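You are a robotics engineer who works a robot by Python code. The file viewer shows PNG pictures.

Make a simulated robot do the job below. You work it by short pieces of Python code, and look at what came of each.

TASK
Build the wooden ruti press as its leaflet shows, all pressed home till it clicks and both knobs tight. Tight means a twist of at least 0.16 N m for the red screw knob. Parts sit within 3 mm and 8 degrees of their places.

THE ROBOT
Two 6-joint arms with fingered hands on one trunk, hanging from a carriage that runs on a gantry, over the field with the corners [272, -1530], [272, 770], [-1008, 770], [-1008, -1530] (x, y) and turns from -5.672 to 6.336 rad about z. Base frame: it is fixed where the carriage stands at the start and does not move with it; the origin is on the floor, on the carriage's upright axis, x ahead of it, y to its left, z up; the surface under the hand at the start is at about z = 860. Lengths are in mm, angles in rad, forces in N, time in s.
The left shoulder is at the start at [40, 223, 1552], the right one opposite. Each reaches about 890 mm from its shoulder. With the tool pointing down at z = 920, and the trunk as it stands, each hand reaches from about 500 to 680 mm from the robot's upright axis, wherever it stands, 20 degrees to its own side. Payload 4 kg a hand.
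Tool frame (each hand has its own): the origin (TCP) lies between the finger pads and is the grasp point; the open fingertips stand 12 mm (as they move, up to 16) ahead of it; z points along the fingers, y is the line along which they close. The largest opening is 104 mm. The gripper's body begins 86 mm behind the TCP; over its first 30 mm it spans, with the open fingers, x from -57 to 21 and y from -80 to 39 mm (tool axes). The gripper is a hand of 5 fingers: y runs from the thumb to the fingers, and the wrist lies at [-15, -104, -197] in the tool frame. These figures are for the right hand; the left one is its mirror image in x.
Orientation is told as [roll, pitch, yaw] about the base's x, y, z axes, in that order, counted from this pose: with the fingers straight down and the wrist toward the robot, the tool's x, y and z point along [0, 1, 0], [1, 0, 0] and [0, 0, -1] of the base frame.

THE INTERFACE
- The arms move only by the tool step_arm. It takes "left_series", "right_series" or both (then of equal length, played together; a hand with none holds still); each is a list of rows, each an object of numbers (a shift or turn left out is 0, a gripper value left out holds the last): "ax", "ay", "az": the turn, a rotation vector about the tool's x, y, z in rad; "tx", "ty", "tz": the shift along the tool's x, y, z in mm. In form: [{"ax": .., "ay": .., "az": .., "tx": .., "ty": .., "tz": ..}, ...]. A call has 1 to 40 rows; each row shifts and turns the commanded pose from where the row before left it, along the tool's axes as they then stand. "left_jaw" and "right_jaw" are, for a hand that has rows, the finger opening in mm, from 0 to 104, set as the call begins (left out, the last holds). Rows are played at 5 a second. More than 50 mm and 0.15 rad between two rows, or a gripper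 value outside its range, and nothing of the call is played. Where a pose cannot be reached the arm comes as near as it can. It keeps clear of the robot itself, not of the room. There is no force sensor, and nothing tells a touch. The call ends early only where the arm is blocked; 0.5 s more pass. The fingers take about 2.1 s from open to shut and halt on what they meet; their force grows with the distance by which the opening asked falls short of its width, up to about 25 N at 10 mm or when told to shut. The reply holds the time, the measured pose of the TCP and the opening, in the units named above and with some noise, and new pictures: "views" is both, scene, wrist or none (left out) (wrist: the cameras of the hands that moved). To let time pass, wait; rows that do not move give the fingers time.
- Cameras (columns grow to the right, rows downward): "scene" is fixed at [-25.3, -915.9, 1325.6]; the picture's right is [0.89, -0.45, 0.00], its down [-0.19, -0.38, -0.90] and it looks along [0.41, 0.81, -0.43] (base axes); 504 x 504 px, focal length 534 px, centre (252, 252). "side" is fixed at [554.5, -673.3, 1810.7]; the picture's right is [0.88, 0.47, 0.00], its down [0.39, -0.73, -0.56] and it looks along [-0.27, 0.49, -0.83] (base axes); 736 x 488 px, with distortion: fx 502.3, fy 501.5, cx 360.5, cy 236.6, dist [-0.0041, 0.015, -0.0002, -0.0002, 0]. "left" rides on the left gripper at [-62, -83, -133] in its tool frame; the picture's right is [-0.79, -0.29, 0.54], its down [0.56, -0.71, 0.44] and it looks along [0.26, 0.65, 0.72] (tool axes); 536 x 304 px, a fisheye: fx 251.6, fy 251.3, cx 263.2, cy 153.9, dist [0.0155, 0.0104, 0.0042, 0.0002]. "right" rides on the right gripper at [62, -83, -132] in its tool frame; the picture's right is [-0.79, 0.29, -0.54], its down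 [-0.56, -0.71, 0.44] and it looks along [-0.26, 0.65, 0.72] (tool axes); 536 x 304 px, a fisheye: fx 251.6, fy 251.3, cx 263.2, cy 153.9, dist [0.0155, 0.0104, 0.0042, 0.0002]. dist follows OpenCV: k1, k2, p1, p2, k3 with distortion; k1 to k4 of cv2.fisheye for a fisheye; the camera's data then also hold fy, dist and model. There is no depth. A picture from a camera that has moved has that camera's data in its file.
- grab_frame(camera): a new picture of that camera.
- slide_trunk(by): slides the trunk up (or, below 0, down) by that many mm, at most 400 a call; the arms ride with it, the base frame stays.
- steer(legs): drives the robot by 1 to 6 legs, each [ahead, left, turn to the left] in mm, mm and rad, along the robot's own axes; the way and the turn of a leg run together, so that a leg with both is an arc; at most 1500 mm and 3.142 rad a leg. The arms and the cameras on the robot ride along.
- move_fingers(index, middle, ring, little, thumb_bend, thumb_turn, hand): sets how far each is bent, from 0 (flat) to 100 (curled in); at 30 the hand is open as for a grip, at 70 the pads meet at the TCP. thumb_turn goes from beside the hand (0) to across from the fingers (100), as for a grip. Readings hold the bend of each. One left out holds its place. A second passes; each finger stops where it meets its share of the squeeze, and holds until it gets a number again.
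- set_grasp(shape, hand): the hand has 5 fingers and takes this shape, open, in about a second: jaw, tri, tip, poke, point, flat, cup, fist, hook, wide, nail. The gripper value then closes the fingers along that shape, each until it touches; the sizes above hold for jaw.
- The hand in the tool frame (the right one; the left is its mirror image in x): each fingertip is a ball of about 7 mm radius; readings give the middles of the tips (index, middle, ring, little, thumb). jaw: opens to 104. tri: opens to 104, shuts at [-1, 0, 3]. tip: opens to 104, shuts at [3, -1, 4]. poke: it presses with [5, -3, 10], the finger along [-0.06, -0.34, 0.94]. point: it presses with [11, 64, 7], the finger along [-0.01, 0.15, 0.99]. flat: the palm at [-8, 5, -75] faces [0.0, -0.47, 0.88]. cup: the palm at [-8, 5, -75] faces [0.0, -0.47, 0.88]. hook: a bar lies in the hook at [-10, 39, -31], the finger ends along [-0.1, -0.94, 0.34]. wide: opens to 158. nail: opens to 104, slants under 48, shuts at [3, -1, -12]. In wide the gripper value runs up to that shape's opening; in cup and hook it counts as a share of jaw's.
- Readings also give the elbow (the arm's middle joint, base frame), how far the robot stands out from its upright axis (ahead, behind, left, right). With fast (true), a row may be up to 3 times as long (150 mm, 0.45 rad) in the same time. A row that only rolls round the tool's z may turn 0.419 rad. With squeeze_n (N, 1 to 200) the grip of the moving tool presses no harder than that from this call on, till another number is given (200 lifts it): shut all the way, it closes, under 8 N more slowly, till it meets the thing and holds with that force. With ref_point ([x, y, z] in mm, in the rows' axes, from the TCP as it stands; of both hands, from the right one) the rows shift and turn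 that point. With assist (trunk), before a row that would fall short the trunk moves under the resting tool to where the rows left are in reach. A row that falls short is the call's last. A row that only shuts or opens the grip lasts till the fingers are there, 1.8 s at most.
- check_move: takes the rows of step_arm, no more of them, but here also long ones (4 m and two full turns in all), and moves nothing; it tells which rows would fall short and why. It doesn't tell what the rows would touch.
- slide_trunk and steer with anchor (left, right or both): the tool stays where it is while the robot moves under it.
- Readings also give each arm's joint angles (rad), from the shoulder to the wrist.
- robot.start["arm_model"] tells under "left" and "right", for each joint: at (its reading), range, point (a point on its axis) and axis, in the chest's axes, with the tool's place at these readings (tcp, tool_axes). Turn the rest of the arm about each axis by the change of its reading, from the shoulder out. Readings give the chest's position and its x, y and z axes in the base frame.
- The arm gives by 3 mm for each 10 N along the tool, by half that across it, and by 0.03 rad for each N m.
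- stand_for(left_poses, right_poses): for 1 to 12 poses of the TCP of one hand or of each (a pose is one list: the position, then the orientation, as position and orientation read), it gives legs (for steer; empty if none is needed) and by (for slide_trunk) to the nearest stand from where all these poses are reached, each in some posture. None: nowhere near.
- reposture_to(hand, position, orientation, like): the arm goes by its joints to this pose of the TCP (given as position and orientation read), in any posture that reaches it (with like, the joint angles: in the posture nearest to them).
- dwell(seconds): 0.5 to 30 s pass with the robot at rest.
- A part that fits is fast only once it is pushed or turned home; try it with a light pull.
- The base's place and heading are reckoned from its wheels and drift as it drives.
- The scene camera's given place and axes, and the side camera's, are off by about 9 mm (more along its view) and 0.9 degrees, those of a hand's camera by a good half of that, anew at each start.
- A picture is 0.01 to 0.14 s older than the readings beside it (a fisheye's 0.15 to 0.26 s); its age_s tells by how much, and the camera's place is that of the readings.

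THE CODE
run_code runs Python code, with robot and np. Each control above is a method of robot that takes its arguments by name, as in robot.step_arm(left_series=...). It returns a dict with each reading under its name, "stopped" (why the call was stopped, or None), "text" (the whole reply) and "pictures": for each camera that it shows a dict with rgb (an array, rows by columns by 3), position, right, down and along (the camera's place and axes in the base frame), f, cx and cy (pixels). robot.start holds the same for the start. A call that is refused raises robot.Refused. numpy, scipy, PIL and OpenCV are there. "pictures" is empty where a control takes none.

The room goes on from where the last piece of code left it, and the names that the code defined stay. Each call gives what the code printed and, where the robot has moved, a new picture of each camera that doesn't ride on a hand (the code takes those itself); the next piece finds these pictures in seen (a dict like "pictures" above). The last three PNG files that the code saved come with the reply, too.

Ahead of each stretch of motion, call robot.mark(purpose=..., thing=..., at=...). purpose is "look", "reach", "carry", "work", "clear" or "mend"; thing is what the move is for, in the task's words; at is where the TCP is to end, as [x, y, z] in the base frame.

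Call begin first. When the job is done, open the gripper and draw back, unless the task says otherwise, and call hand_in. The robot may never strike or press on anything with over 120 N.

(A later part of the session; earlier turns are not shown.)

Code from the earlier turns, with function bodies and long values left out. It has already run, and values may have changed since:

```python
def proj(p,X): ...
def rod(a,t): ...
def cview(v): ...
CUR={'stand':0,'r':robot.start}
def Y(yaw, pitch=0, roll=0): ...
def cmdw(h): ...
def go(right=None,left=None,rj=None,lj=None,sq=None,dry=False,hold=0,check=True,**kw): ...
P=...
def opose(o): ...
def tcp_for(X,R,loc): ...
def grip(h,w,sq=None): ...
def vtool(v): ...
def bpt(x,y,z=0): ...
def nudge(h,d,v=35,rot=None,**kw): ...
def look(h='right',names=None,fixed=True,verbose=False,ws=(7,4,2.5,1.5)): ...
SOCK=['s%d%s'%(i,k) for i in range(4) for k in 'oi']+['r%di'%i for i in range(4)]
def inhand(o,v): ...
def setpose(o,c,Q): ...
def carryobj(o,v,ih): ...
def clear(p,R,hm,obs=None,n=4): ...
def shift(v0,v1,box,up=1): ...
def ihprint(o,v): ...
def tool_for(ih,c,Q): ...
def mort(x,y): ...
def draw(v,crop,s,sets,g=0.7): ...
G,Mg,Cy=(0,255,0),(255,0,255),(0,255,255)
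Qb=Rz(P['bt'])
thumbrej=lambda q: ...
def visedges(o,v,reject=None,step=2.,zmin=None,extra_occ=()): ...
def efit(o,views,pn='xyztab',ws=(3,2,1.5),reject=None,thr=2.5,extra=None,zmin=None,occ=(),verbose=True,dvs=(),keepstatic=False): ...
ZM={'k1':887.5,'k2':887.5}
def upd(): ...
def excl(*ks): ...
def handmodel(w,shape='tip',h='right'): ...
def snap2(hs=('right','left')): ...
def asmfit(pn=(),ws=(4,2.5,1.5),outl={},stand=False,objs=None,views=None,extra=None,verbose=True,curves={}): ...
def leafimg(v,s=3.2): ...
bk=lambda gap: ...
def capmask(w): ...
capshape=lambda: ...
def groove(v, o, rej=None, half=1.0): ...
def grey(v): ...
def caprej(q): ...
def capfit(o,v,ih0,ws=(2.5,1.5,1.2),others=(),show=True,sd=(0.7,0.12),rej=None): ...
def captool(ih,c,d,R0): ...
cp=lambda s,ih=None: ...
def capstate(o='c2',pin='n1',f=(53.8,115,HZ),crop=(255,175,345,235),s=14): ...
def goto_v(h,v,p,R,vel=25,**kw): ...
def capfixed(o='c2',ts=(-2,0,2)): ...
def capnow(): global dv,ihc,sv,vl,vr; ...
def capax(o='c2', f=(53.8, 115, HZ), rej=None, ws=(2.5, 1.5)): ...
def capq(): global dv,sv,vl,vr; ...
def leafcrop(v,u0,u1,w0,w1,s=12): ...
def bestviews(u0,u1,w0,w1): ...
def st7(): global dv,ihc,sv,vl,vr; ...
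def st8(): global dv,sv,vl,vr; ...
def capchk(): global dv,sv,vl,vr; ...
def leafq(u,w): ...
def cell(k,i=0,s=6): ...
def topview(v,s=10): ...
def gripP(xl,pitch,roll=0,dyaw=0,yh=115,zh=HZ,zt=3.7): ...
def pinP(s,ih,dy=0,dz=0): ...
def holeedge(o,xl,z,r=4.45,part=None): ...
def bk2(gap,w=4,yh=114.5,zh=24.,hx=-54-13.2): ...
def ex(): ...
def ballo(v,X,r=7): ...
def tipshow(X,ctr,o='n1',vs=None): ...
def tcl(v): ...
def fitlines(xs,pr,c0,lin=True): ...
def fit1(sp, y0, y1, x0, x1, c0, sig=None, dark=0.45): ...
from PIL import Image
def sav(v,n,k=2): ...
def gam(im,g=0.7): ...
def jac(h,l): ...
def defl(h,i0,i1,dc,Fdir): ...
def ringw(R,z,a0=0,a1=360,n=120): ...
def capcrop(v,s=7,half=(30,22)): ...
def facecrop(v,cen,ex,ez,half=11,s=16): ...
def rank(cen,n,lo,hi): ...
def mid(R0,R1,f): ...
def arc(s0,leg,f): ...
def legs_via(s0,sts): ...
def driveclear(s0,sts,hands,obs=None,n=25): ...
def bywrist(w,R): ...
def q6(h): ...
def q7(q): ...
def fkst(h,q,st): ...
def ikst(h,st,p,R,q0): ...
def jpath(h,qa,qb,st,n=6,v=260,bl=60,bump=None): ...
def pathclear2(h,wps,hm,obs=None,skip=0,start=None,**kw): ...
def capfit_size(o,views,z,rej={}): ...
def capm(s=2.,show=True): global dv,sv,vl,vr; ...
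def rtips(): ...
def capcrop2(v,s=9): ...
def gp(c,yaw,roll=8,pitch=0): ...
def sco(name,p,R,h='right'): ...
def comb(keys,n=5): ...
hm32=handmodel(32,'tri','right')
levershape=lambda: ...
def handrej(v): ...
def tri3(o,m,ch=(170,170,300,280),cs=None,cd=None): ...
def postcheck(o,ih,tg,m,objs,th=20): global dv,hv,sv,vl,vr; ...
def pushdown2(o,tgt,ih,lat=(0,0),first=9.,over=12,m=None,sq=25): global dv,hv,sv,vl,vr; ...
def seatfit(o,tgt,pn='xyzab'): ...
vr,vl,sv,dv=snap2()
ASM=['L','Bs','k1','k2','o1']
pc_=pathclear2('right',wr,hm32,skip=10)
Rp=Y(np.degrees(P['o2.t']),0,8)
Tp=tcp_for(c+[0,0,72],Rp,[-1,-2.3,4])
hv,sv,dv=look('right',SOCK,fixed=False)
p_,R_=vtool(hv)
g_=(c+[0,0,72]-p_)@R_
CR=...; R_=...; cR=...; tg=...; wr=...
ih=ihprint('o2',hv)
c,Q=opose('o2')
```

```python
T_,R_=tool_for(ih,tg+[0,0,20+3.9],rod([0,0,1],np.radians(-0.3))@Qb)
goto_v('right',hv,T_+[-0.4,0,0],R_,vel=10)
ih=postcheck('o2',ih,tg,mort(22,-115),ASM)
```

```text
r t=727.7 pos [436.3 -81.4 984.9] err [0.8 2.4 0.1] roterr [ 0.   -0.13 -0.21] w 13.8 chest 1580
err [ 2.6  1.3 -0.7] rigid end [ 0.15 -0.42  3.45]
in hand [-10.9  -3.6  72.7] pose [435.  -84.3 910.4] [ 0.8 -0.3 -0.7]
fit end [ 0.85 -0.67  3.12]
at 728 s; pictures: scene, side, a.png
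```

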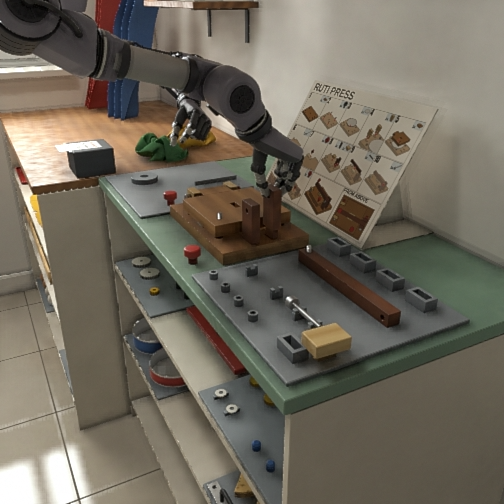

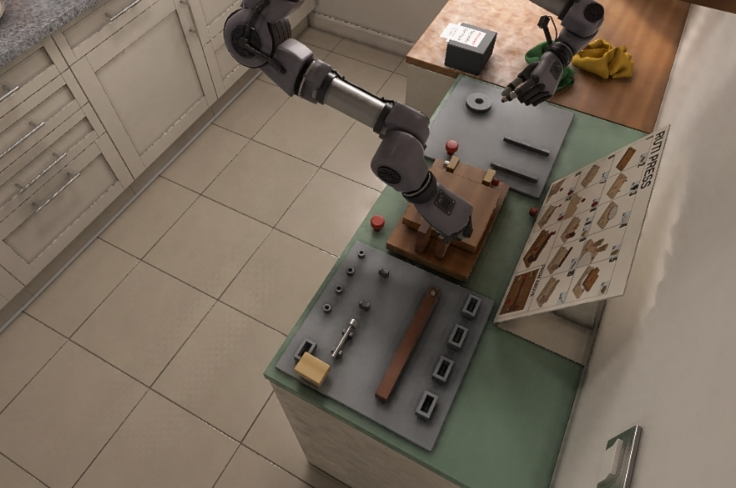

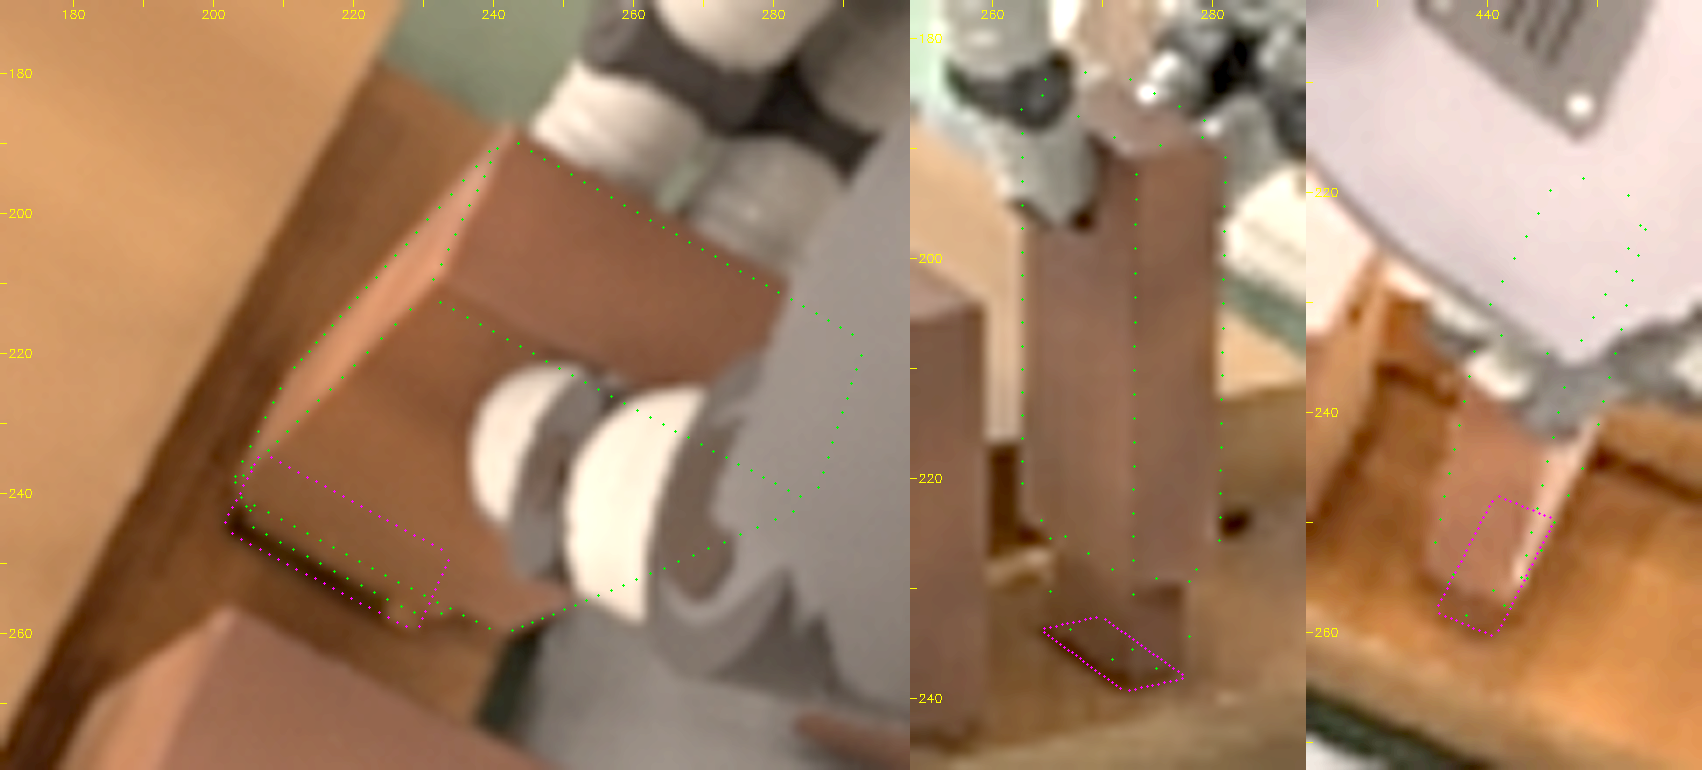

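```python
ok=pushdown2('o2',tg,ih,lat=(-0.4,0.7),m=mort(22,-115),first=8.5)
if ok: seatfit('o2',tg,pn='z'); prev=(vr,vl,sv,dv)
```

```text
r t=728.9 pos [434.8 -81.5 975.8] err [-0.3  1.6 -0.5] roterr [-0.01 -0.01 -0.21] w 13.8 chest 1580
lag [-1.  -0.5  1.3] in-hand shift [0.04 0.05 0.96 0.33]
r t=731.0 pos [437.5 -81.6 954.6] err [3.4 1.5 4.9] roterr [ 0.1  -0.75  0.02] w 12.7 chest 1580
rigid estimate [ 1.2 -1.  -5.6] err [3.7 0.4 5.5]
o2 off seat [0.   0.   0.73] lean [0. 0.] err [3.8 0.5 5.4]
at 731 s; pictures: scene, side, a.png
```

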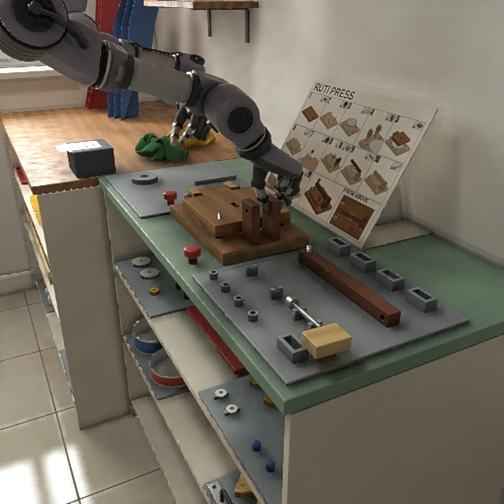

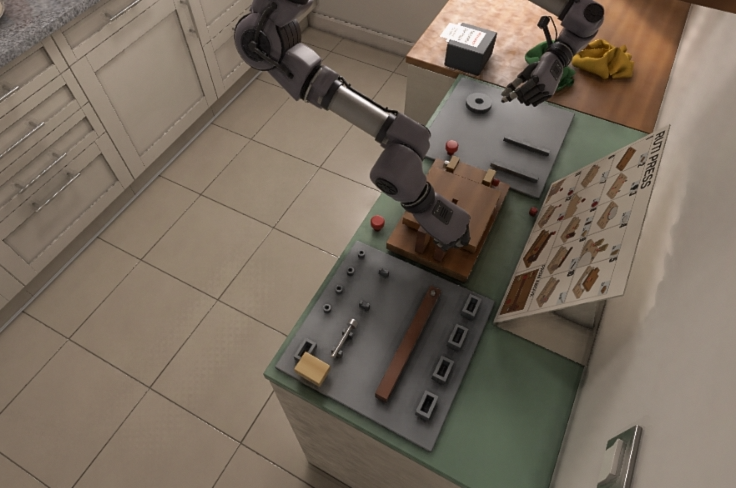

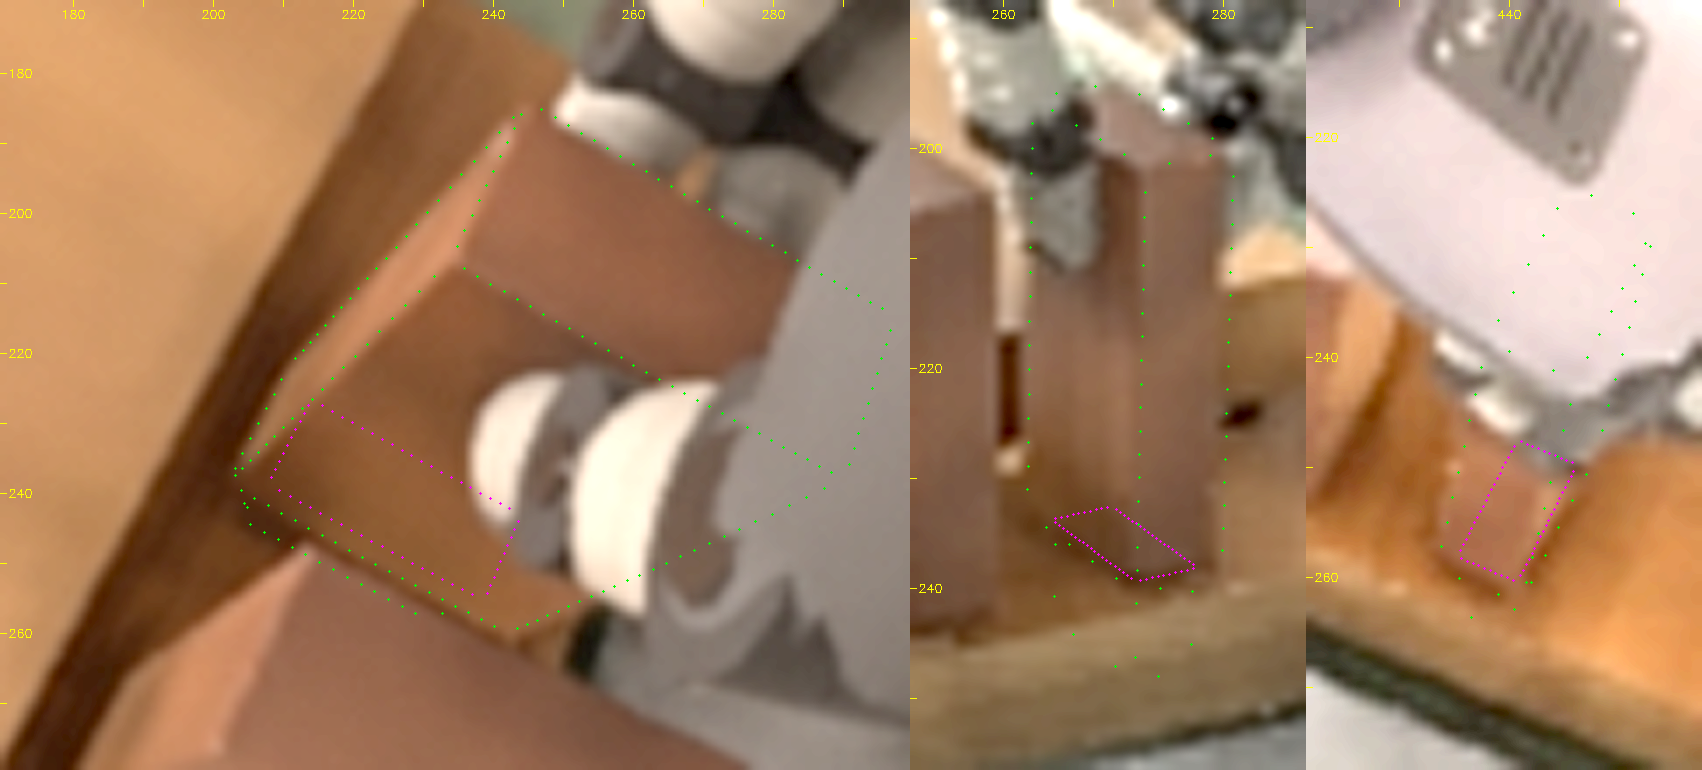

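```python
nudge('right',[1.5,0,5.5+4.6],16,hold=1)
vr,vl,sv,dv=snap2(); hv=vr; seatfit('o2',tg,pn='xyz'); print('post in scene',shift(prev[2],sv,(266,214,284,242)),'top',shift(prev[2],sv,(269,197,277,204)),'base',shift(prev[2],sv,(215,245,300,268)),shift(prev[3],dv,(385,262,480,285))); tri3('o2',mort(22,-115))
```

```text
r t=732.1 pos [436.8 -82.3 955.9] err [ 1.2  0.8 -3.9] roterr [ 0.08 -0.47 -0.04] w 11.5 chest 1580
o2 off seat [-1.66  0.25  3.26] lean [0. 0.] err [ 1.1  0.6 -3.6]
post in scene [0.04 0.03 0.96 0.4 ] top [-0.36 -0.21  0.83  6.15] base [ 0.01  0.03  1.02 -1.26] [ 0.05  0.05  1.01 -0.48]
at 732 s; pictures: scene, side, a.png
```

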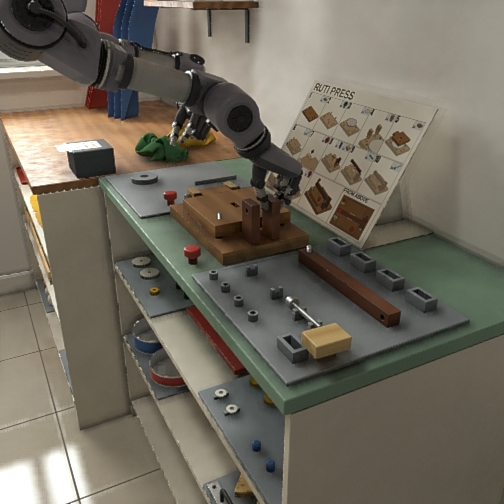

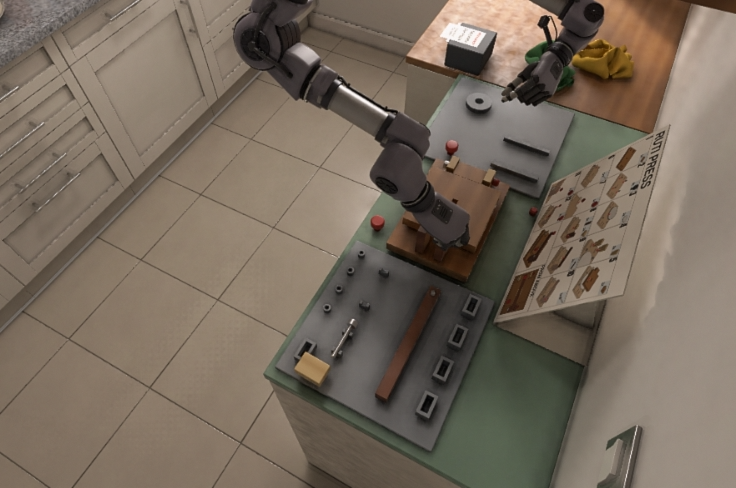

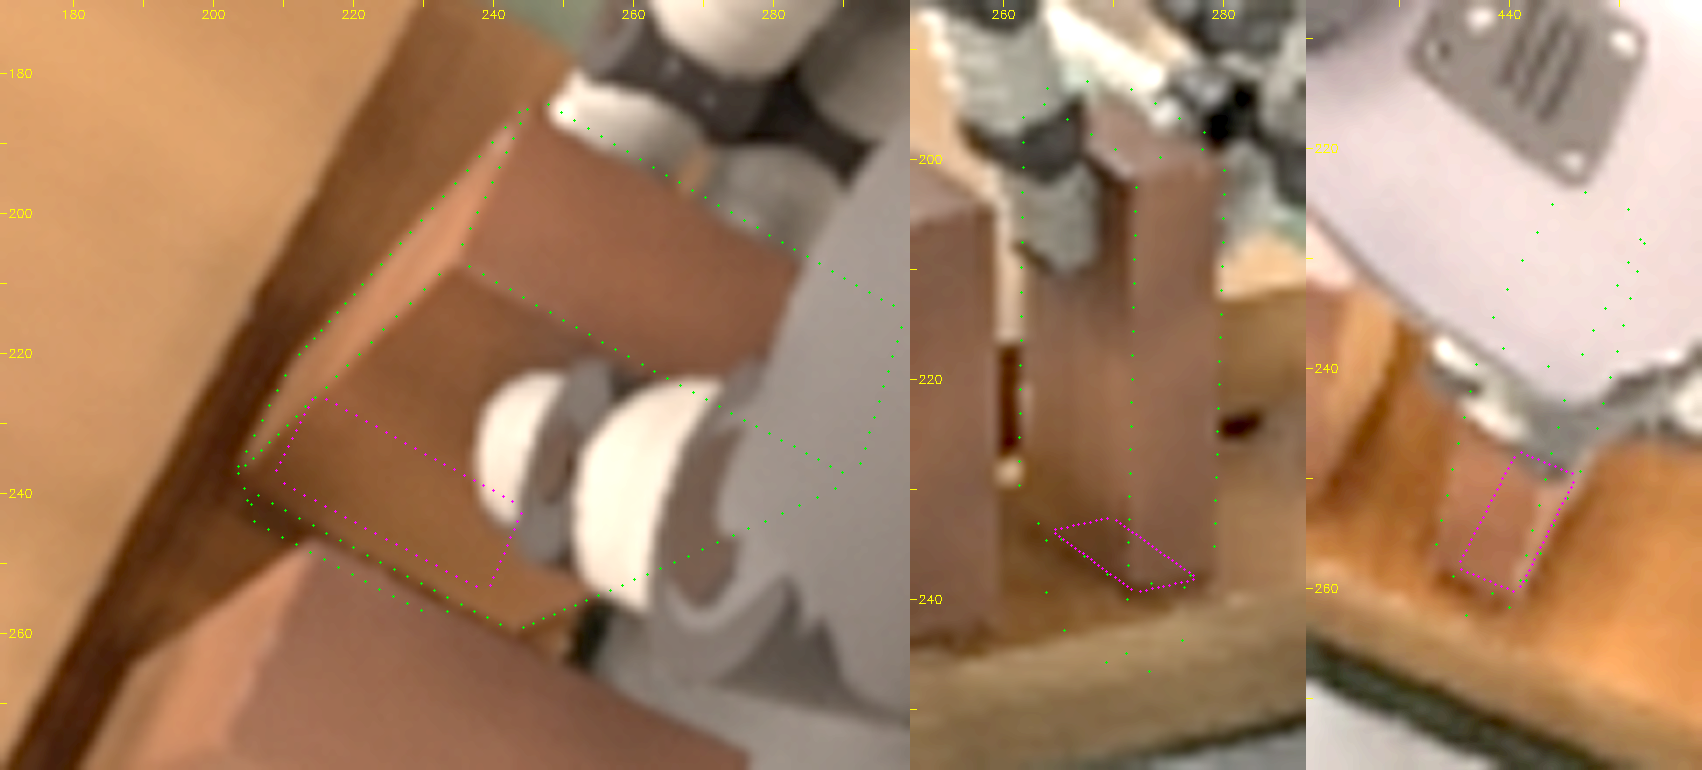

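```python
nudge('right',[0,0,1.8],8,hold=1)
vr,vl,sv,dv=snap2(); hv=vr; setpose('o2',tg,Qb); asmfit(verbose=False); print('err',(vtool(vr)[0]-cmdw('right')[0]).round(1),'post in scene',shift(prev[2],sv,(266,214,284,242)),'top',shift(prev[2],sv,(270,198,277,205)),'base',shift(prev[2],sv,(215,245,300,268)),shift(prev[3],dv,(385,262,480,285)))
Image.fromarray(np.hstack([draw(v,(238,188,288,250),12,[]) for v in (prev[2],sv)])).save('a.png')
```

```text
r t=732.8 pos [435.  -82.8 956.4] err [-0.6  0.3 -5.2] roterr [-0.05 -0.3  -0.21] w 11.4 chest 1580
err [ 0.9  0.7 -5.2] post in scene [0.05 0.02 0.96 0.27] top [-0.16  0.44  0.85  4.29] base [ 0.03  0.04  1.02 -1.53] [ 0.05  0.04  1.01 -0.51]
at 733 s; pictures: scene, side, a.png
```

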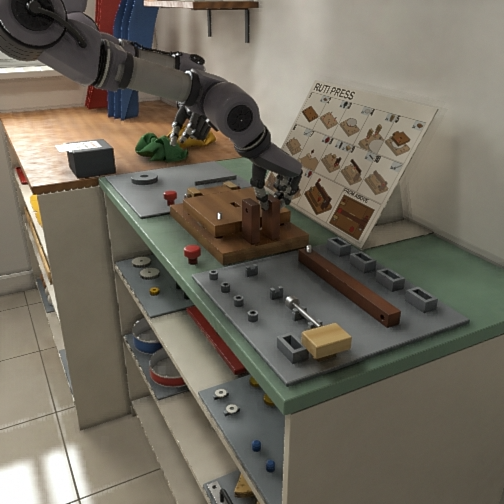

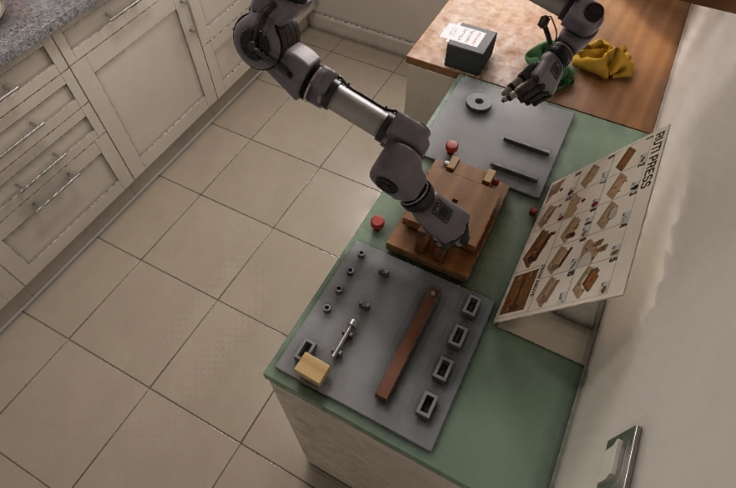

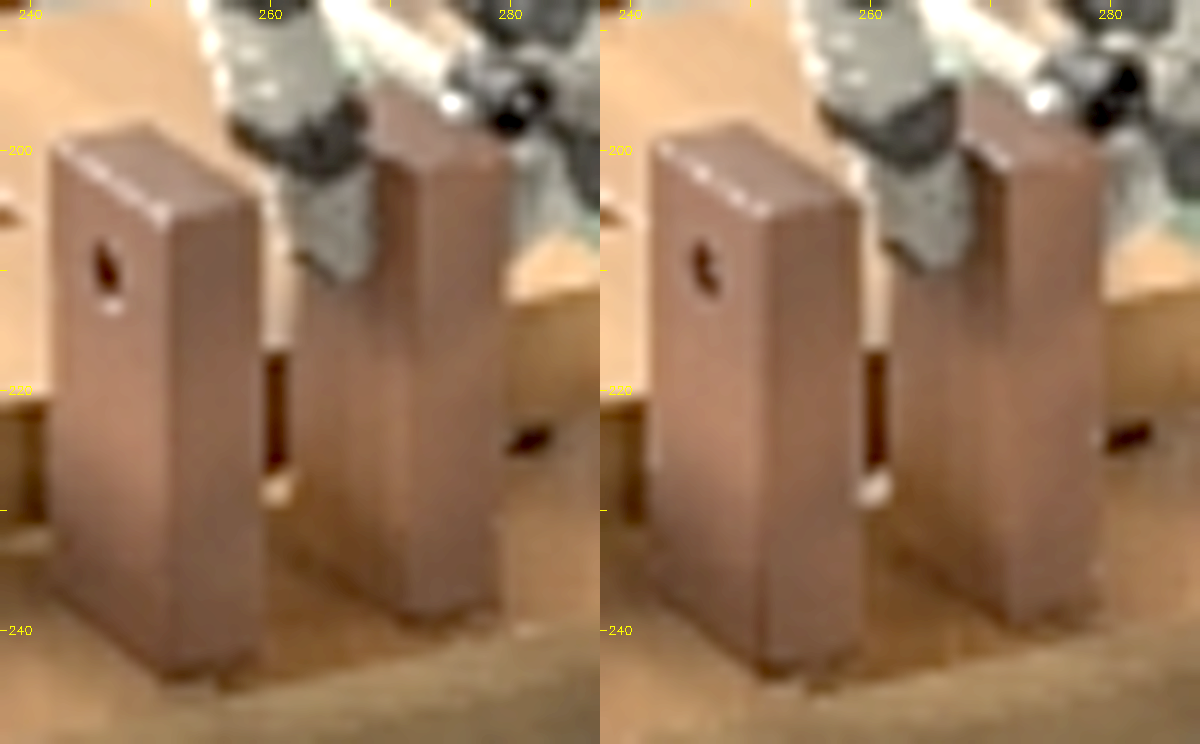

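```python
ZM['o2']=887.6; ASM=['L','Bs','k1','k2','o1','o2']; upd()
cR,CR=cmdw('right'); robot.mark(purpose='clear',thing='dark post',at=[float(x) for x in cR+[0,0,35]])
go(right=[(cR+[-1.5,0,-3.2],CR,12)],rj=24,sq=200,hold=1)
print(CUR['r']['right_fingertips'])
c,Q=opose('g'); Rp=Y(np.degrees(P['g.t']),0,5); Tp=tcp_for(c+[0,0,12.5],Rp,[-1,-2.3,4]); hm58=handmodel(56,'tri','right'); print(clear(Tp,Rp,hm58,n=5))
cR,CR=cmdw('right')
go(right=[(cR+[0,0,33],CR,90)])
cR,CR=cmdw('right')
wr=[(Tp+[15,70,75],mid(CR,Rp,0.85),240,40),(Tp+[0,0,24],Rp,110)]
pc_=pathclear2('right',wr,hm58); print(pc_)
robot.mark(purpose='reach',thing='yellow block',at=[float(x) for x in Tp])
go(right=wr,rj=56)
hv,sv,dv=look('right',SOCK); Image.fromarray(draw(hv,(100,120,360,304),5,[(visedges('g',hv)()[0],G)])).save('a.png')
```

```text
r t=733.9 pos [433.1 -82.  956.7] err [-1.   1.1 -1.7] roterr [-0.   -0.07 -0.15] w 23.7 chest 1580
[[6.7, 18.7, 4.2], [-9.6, 18.7, 2.7], [-27.1, -4.8, -63.0], [-43.2, -8.4, -67.7], [-0.1, -20.5, 3.3]]
{'g': 6.1, 'pin2': 10.7, 'rests': 12.9, 's5': 21.0, 'mat': 23.1}
r t=735.1 pos [434.2 -82.4 991.6] err [0.1 0.7 0.2] roterr [-0.   -0.07 -0.15] w 27.0 chest 1580
{'o1': (11.5, 9), 'g': (14.2, 79), 'o2': (18.5, 11), 'pin2': (29.8, 79), 'rests': (32.4, 79)}
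r t=739.2 pos [ 322.7 -437.4  924. ] err [-0.4  0.6 -1.9] roterr [ 0.16 -0.22 -0.22] w 53.8 chest 1580
R268 edges 0 tool [ 323.4 -437.1  924.6] err [ 0.3  0.9 -1.3] rot [-0.04 -0.17 -0.06] DV [0. 0. 0.]
at 739 s; pictures: scene, side, a.png
```

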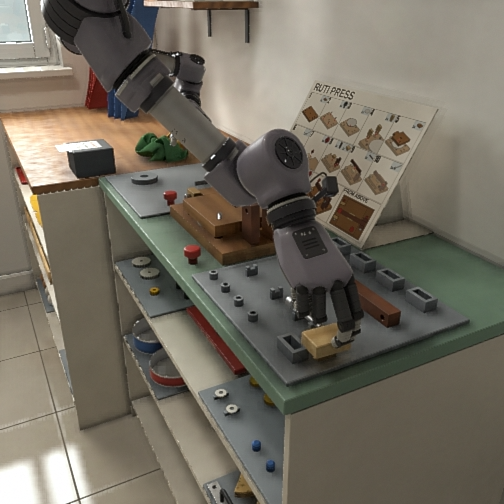

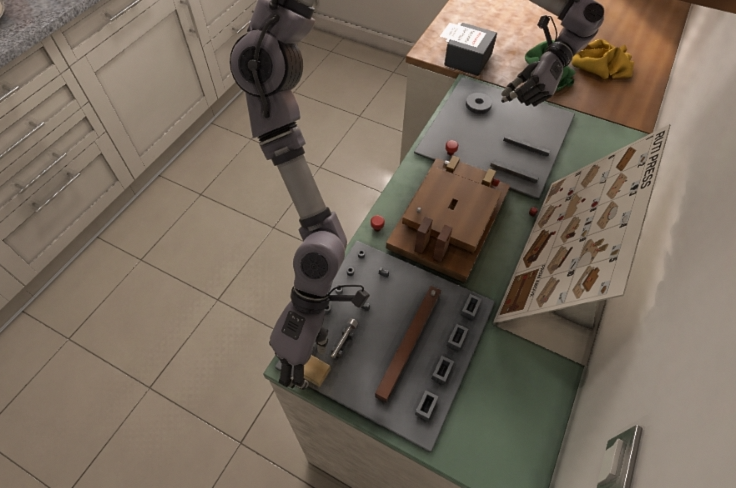

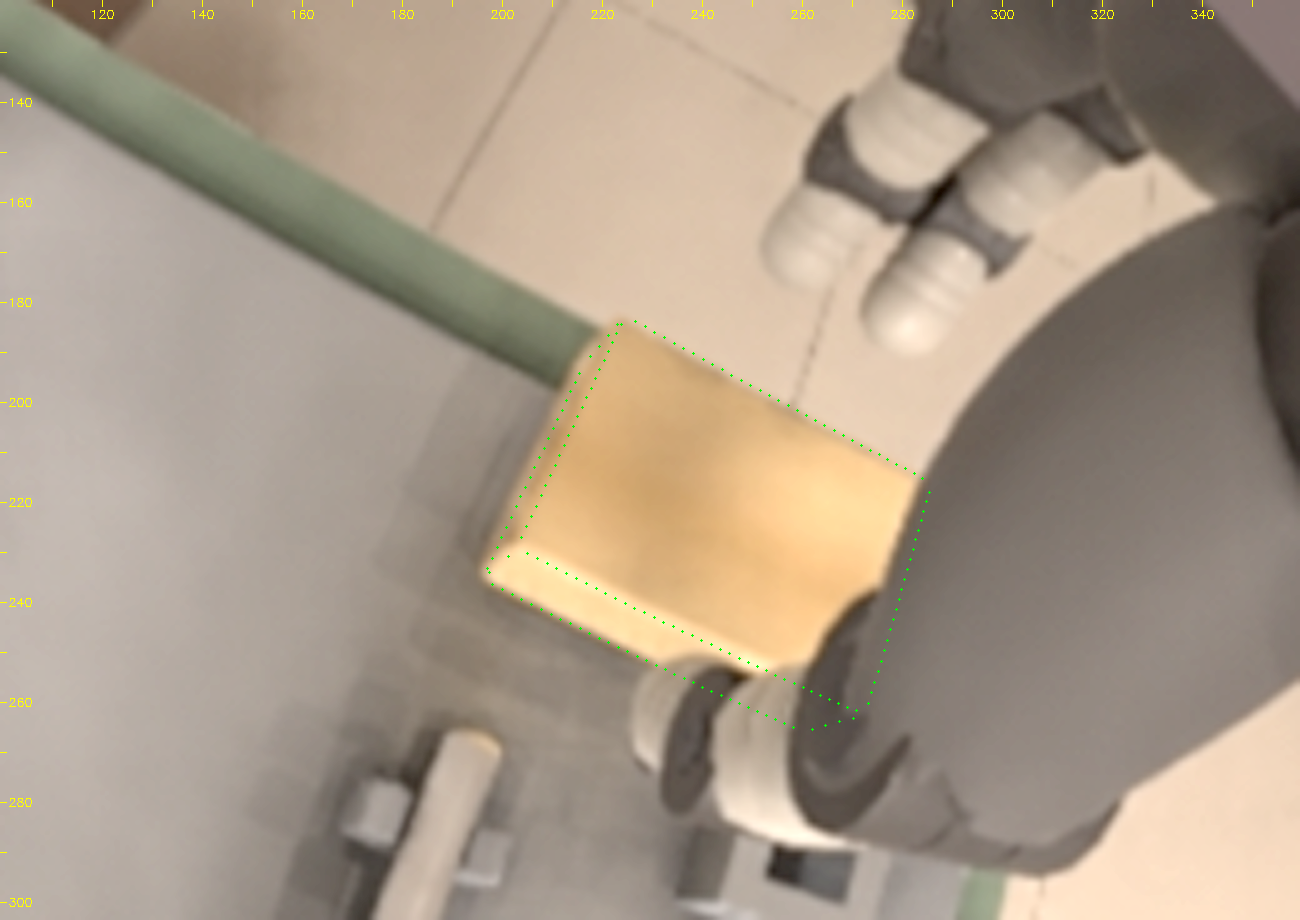

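```python
c,Q=opose('g'); rj_=lambda q:q[0]>275 or (q[1]>236 and q[0]>258) or (q[1]>249 and q[0]>226)
efit('g',[hv],pn='xyt',reject={hv:rj_},ws=(2.5,1.5),extra=lambda:np.r_[(P['g.x']-c[0])/1.5,(P['g.y']-c[1])/1.5]); c,Q=opose('g')
Rp=Y(np.degrees(P['g.t']),0,5); Tp=tcp_for(c+[0,0,12.5],Rp,[-1,-2.3,4])
goto_v('right',hv,Tp,Rp,vel=40)
hv,sv,dv=look('right',SOCK,fixed=False); efit('g',[hv],pn='xy',reject={hv:rj_},ws=(2.5,1.5),verbose=False); c=opose('g')[0]; p_,R_=vtool(hv); g_=(c+[0,0,12.5]-p_)@R_; print('grip point in tool',g_.round(1))
if abs(g_[1]+2.3)<2.5 and abs(g_[0]+1)<3:
    grip('right',0,15); print(CUR['r']['right_fingertips']); ih=inhand('g',hv); ih=(np.array([ih[0][0],-3.5,ih[0][2]]),ih[1])
    cL_,QL=opose('L'); tg=cL_.copy(); print('lid origin',cL_.round(1),np.degrees(P['L.t']).round(2),P['L.a'],P['L.b'])
    T_,R_=tool_for(ih,tg+[0,0,18+7],QL); cR,CR=cmdw('right')
    robot.mark(purpose='carry',thing='yellow block',at=[float(x) for x in T_-[0,0,25]])
    wr=[(cR+[0,2,50],CR,110,22),(np.array([372,-150,1014.]),mid(CR,R_,0.75),230,40),(T_+[-6,-35,52],R_,200,25),(T_+[-0.5,-1,0.5],R_,70)]
    print(pathclear2('right',wr,handmodel(38,'tri','right'),excl('g')))
    blk=(np.vstack([np.array(np.meshgrid([-20,0,20],[-27,0,27],[0,20])).reshape(3,-1).T,[[0,15,-18],[0,-15,-18]]])@ih[1].T+ih[0],np.zeros(20)); print(pathclear2('right',wr,blk,excl('g'),skip=8))
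```

```text
n 115 med px 0.45 g.x=323.4(0.065) g.y=-436.0(0.074) g.t=-1.61(0.0037)
{'R268': 110} {}
r t=740.6 pos [ 325.1 -438.3  903.4] err [1.5 1.  0.2] roterr [ 0.01 -0.39 -0.29] w 53.8 chest 1580
R269 edges 0 tool [ 324.5 -436.5  902.9] err [ 0.9  2.7 -0.3] rot [-0.09 -0.36 -0.28] DV [0. 0. 0.]
grip point in tool [-1.7 -2.3  4.9]
r t=741.9 pos [ 325.  -438.2  903.4] err [1.4 1.1 0.2] roterr [ 0.01 -0.39 -0.41] w 36.9 chest 1580
[[8.6, 25.0, 3.2], [-10.0, 24.1, 4.0], [-25.4, -7.2, -57.2], [-42.2, -9.5, -63.0], [0.3, -26.8, 3.3]]
lid origin [411.5  31.  919.1] 0.41 -0.0014925377737934782 0.003919005495081102
{'pin2': (17.8, 0), 's5': (22.2, 0), 'rests': (22.4, 0), 'mat': (25.1, 0), 'lid': (29.9, 79)}
{'lid': (7.5, 79), 'o1': (11.2, 51), 's5': (23.5, 8), 'o2': (30.9, 57), 'pin2': (36.4, 14)}
at 742 s; pictures: scene, side
```

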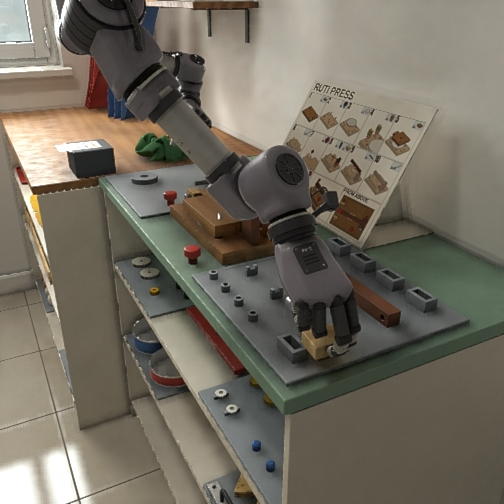

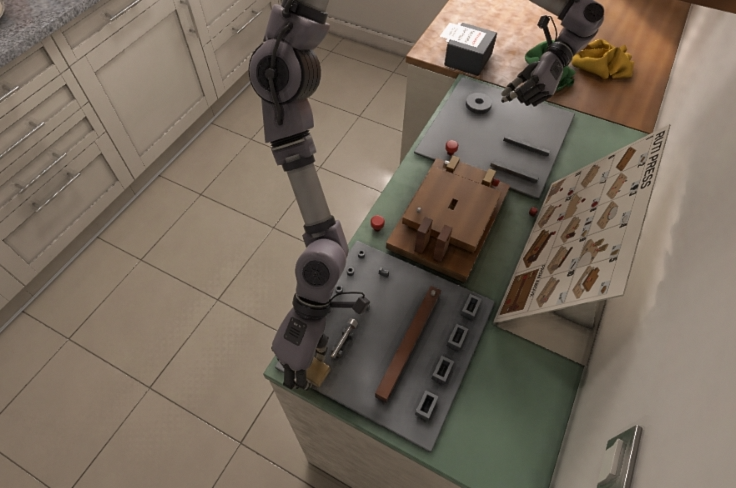

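```python
import inspect
robot.mark(purpose='carry',thing='yellow block',at=[float(x) for x in wr[-1][0]])
wr[1]=(wr[1][0]+[0,0,4],)+tuple(wr[1][1:]); wr[2]=(wr[2][0]+[0,0,3],)+tuple(wr[2][1:])
go(right=wr)
print([k for k in P if k.startswith('L.') or k in('mw','ml')], [ (k,P[k]) for k in P if k.startswith('g')])
```

```text
r t=747.6 pos [415.   31.1 961.1] err [ 0.5 -0.2 -1. ] roterr [ 0.1  -0.12 -0.03] w 33.2 chest 1580
['mw', 'ml', 'L.x', 'L.y', 'L.z', 'L.t', 'L.a', 'L.b'] [('gw', 19.8), ('gl', 27.4), ('gh', 19.8), ('gth', 18.0), ('g.x', 323.32480273935533), ('g.y', -434.11035622273056), ('g.z', 885.3358060731939), ('g.t', -1.6062080941378392), ('g.a', 0.0), ('g.b', 0.0)]
at 748 s; pictures: scene, side
```

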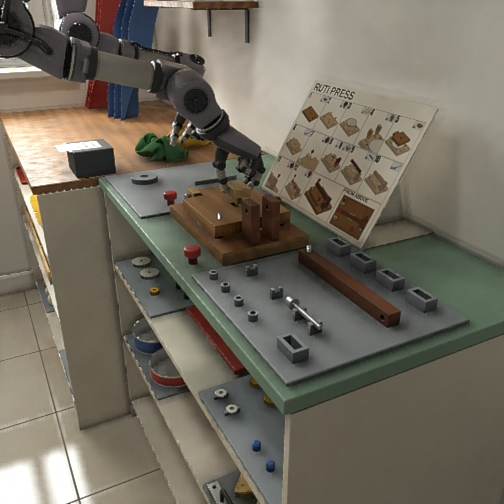

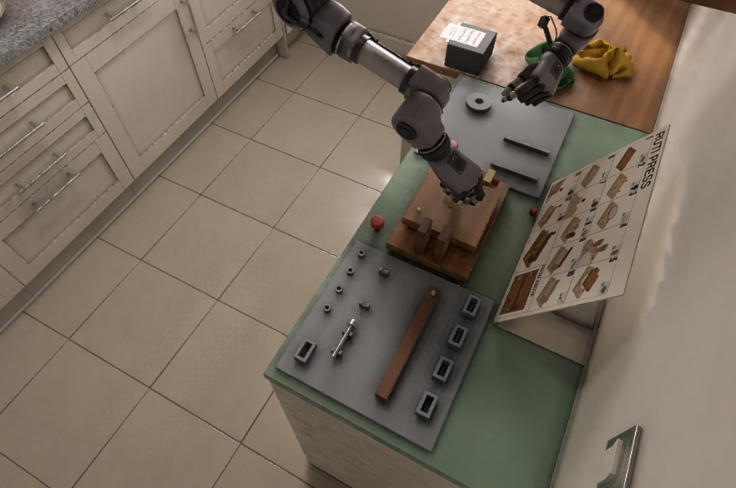

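```python
vr,vl,sv,dv=snap2()
sav(vr,'a.png',2); sav(vl,'b.png',2)
a=draw(sv,(195,150,275,225),9,[]); b=draw(dv,(425,160,505,235),9,[])
Image.fromarray(np.hstack([a,b])).save('c.png')
```

```text
at 748 s; pictures: a.png, b.png, c.png
```

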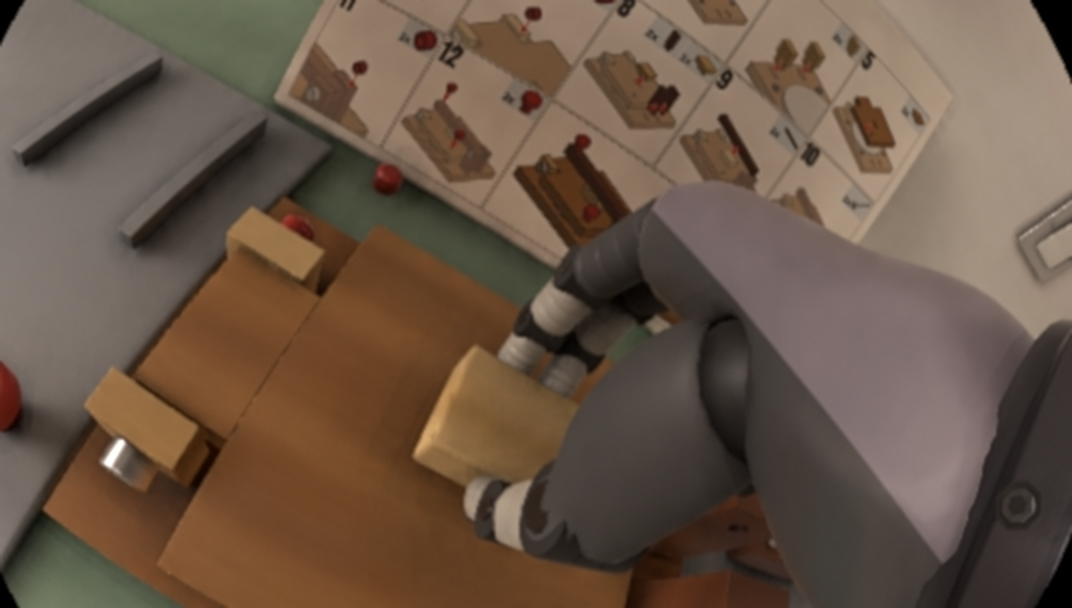

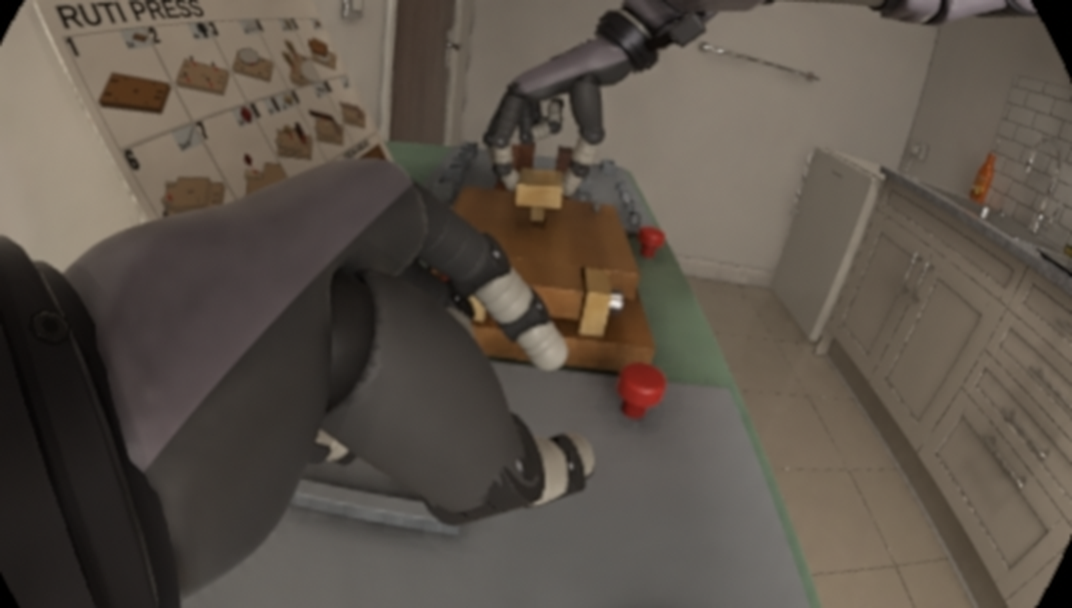

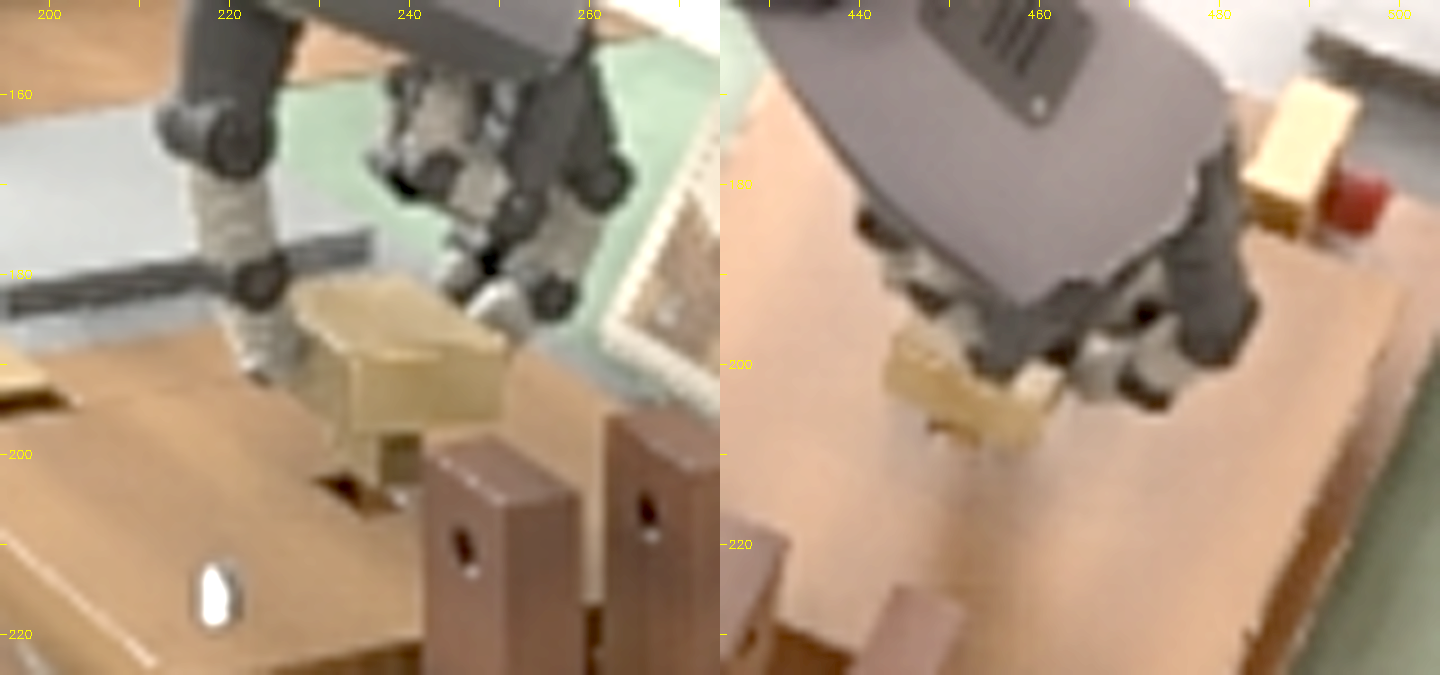

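```python
hv=vr; carryobj('g',hv,ih); asmfit(ws=(3,2,1.5),objs=ASM,verbose=False); carryobj('g',hv,ih)
mL=np.array([tg+QL@np.array(q) for q in [(sx*P['mw'],t*P['ml'],0) for sx in(-1,1) for t in np.linspace(-1,1,14)]+[(t*P['mw'],sy*P['ml'],0) for sy in(-1,1) for t in np.linspace(-1,1,6)]])
print(P['mw'],P['ml'],opose('g'))
def quad(o,m,chl=(240,70,300,125)):
    u=proj(cview(sv),opose(o)[0][None])[0].astype(int); w=proj(cview(dv),opose(o)[0][None])[0].astype(int)
    a=draw(vr,(190,160,310,260),6,[(visedges(o,vr)()[0],G),(m,Mg)]); b=draw(sv,(u[0]-25,u[1]-22,u[0]+25,u[1]+18),15,[(visedges(o,sv)()[0],G),(m,Mg)]); d=draw(dv,(w[0]-24,w[1]-22,w[0]+24,w[1]+18),15,[(visedges(o,dv)()[0],G),(m,Mg)])
    e=draw(vl,(245,78,295,118),15,[(visedges(o,vl)()[0],G),(m,Mg)])
    Image.fromarray(np.vstack([np.hstack([a[:600,:720],b[:600,:720]]),np.hstack([d[:600,:720],e[:600,:720]])])).save('a.png')
quad('g',mL)
```

```text
6.377193124382558 15.347253067132323 (array([414.221,  30.437, 943.528]), array([[ 1.   , -0.011,  0.006],
       [ 0.011,  1.   , -0.004],
       [-0.006,  0.004,  1.   ]]))
at 748 s; pictures: a.png
```

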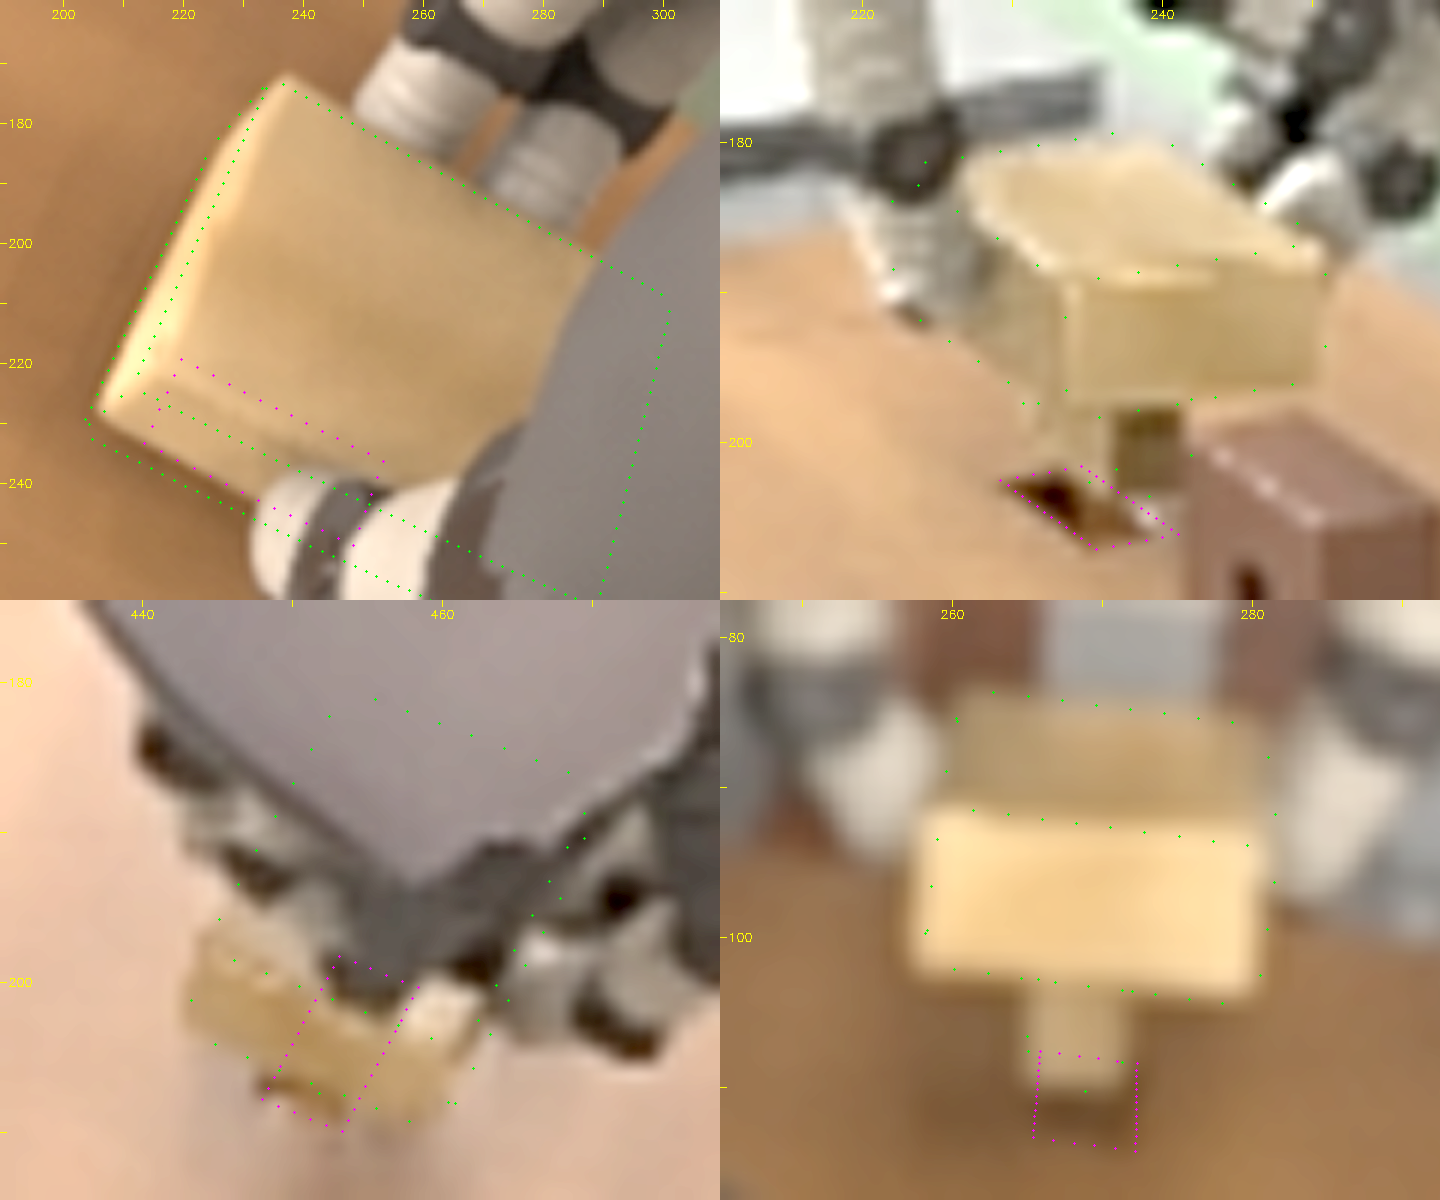

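```python
o='g'; e0=np.array([P[o+'.'+k] for k in 'xyztab']); pri=lambda:(np.array([P[o+'.'+k] for k in 'xyztab'])-e0)/[2,2,1,0.04,0.04,0.04]
asmfit([o+'.'+k for k in 'xyztab'],ws=(3,2,1.5),objs=ASM+[o],views=[vr,vl,sv,dv],extra=pri,verbose=True)
ih2=ihprint(o,hv); c,Q=opose(o); print('fit end',((c+Q@[0,0,-18]-tg)@Qb).round(2), 'rot',(QL.T@Q).round(3)); quad('g',mL)
print(opose('L'))
```

```text
n 1742 med px 0.35 g.x=415.5(0.15) g.y=29.9(0.09) g.z=944.0(0.17) g.t=-0.0127(0.0038) g.a=0.0206(0.0044) g.b=0.022(0.0061)
{'L@R270': 252, 'Bs@R270': 87, 'k1@R270': 63, 'k2@R270': 80, 'o1@R270': 36, 'o2@R270': 32, 'g@R270': 72, 'L@L270': 76, 'Bs@L270': 39, 'k2@L270': 31, 'o1@L270': 20, 'o2@L270': 11, 'g@L270': 40, 'L@S270': 120, 'Bs@S270': 160, 'k2@S270': 11, 'o1@S270': 49, 'o2@S270': 54, 'g@S270': 36, 'L@D270': 137, 'Bs@D270': 220, 'k1@D270': 14, 'o1@D270': 31, 'o2@D270': 35, 'g@D270': 12} {'R270': [2.1, 0.5, -0.1], 'L270': [-0.0, 1.3, -0.8]}
in hand [-3.5 -2.2 16.8] pose [415.5  29.9 944. ] [-0.7  1.2  1.3]
fit end [ 3.58 -0.75  6.95] rot [[ 1.     0.02   0.018]
 [-0.02   1.    -0.022]
 [-0.018  0.022  1.   ]]
(array([411.469,  30.982, 919.058]), array([[ 1.   , -0.007,  0.004],
       [ 0.007,  1.   ,  0.002],
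       [-0.004, -0.001,  1.   ]]))
at 748 s; pictures: a.png
```

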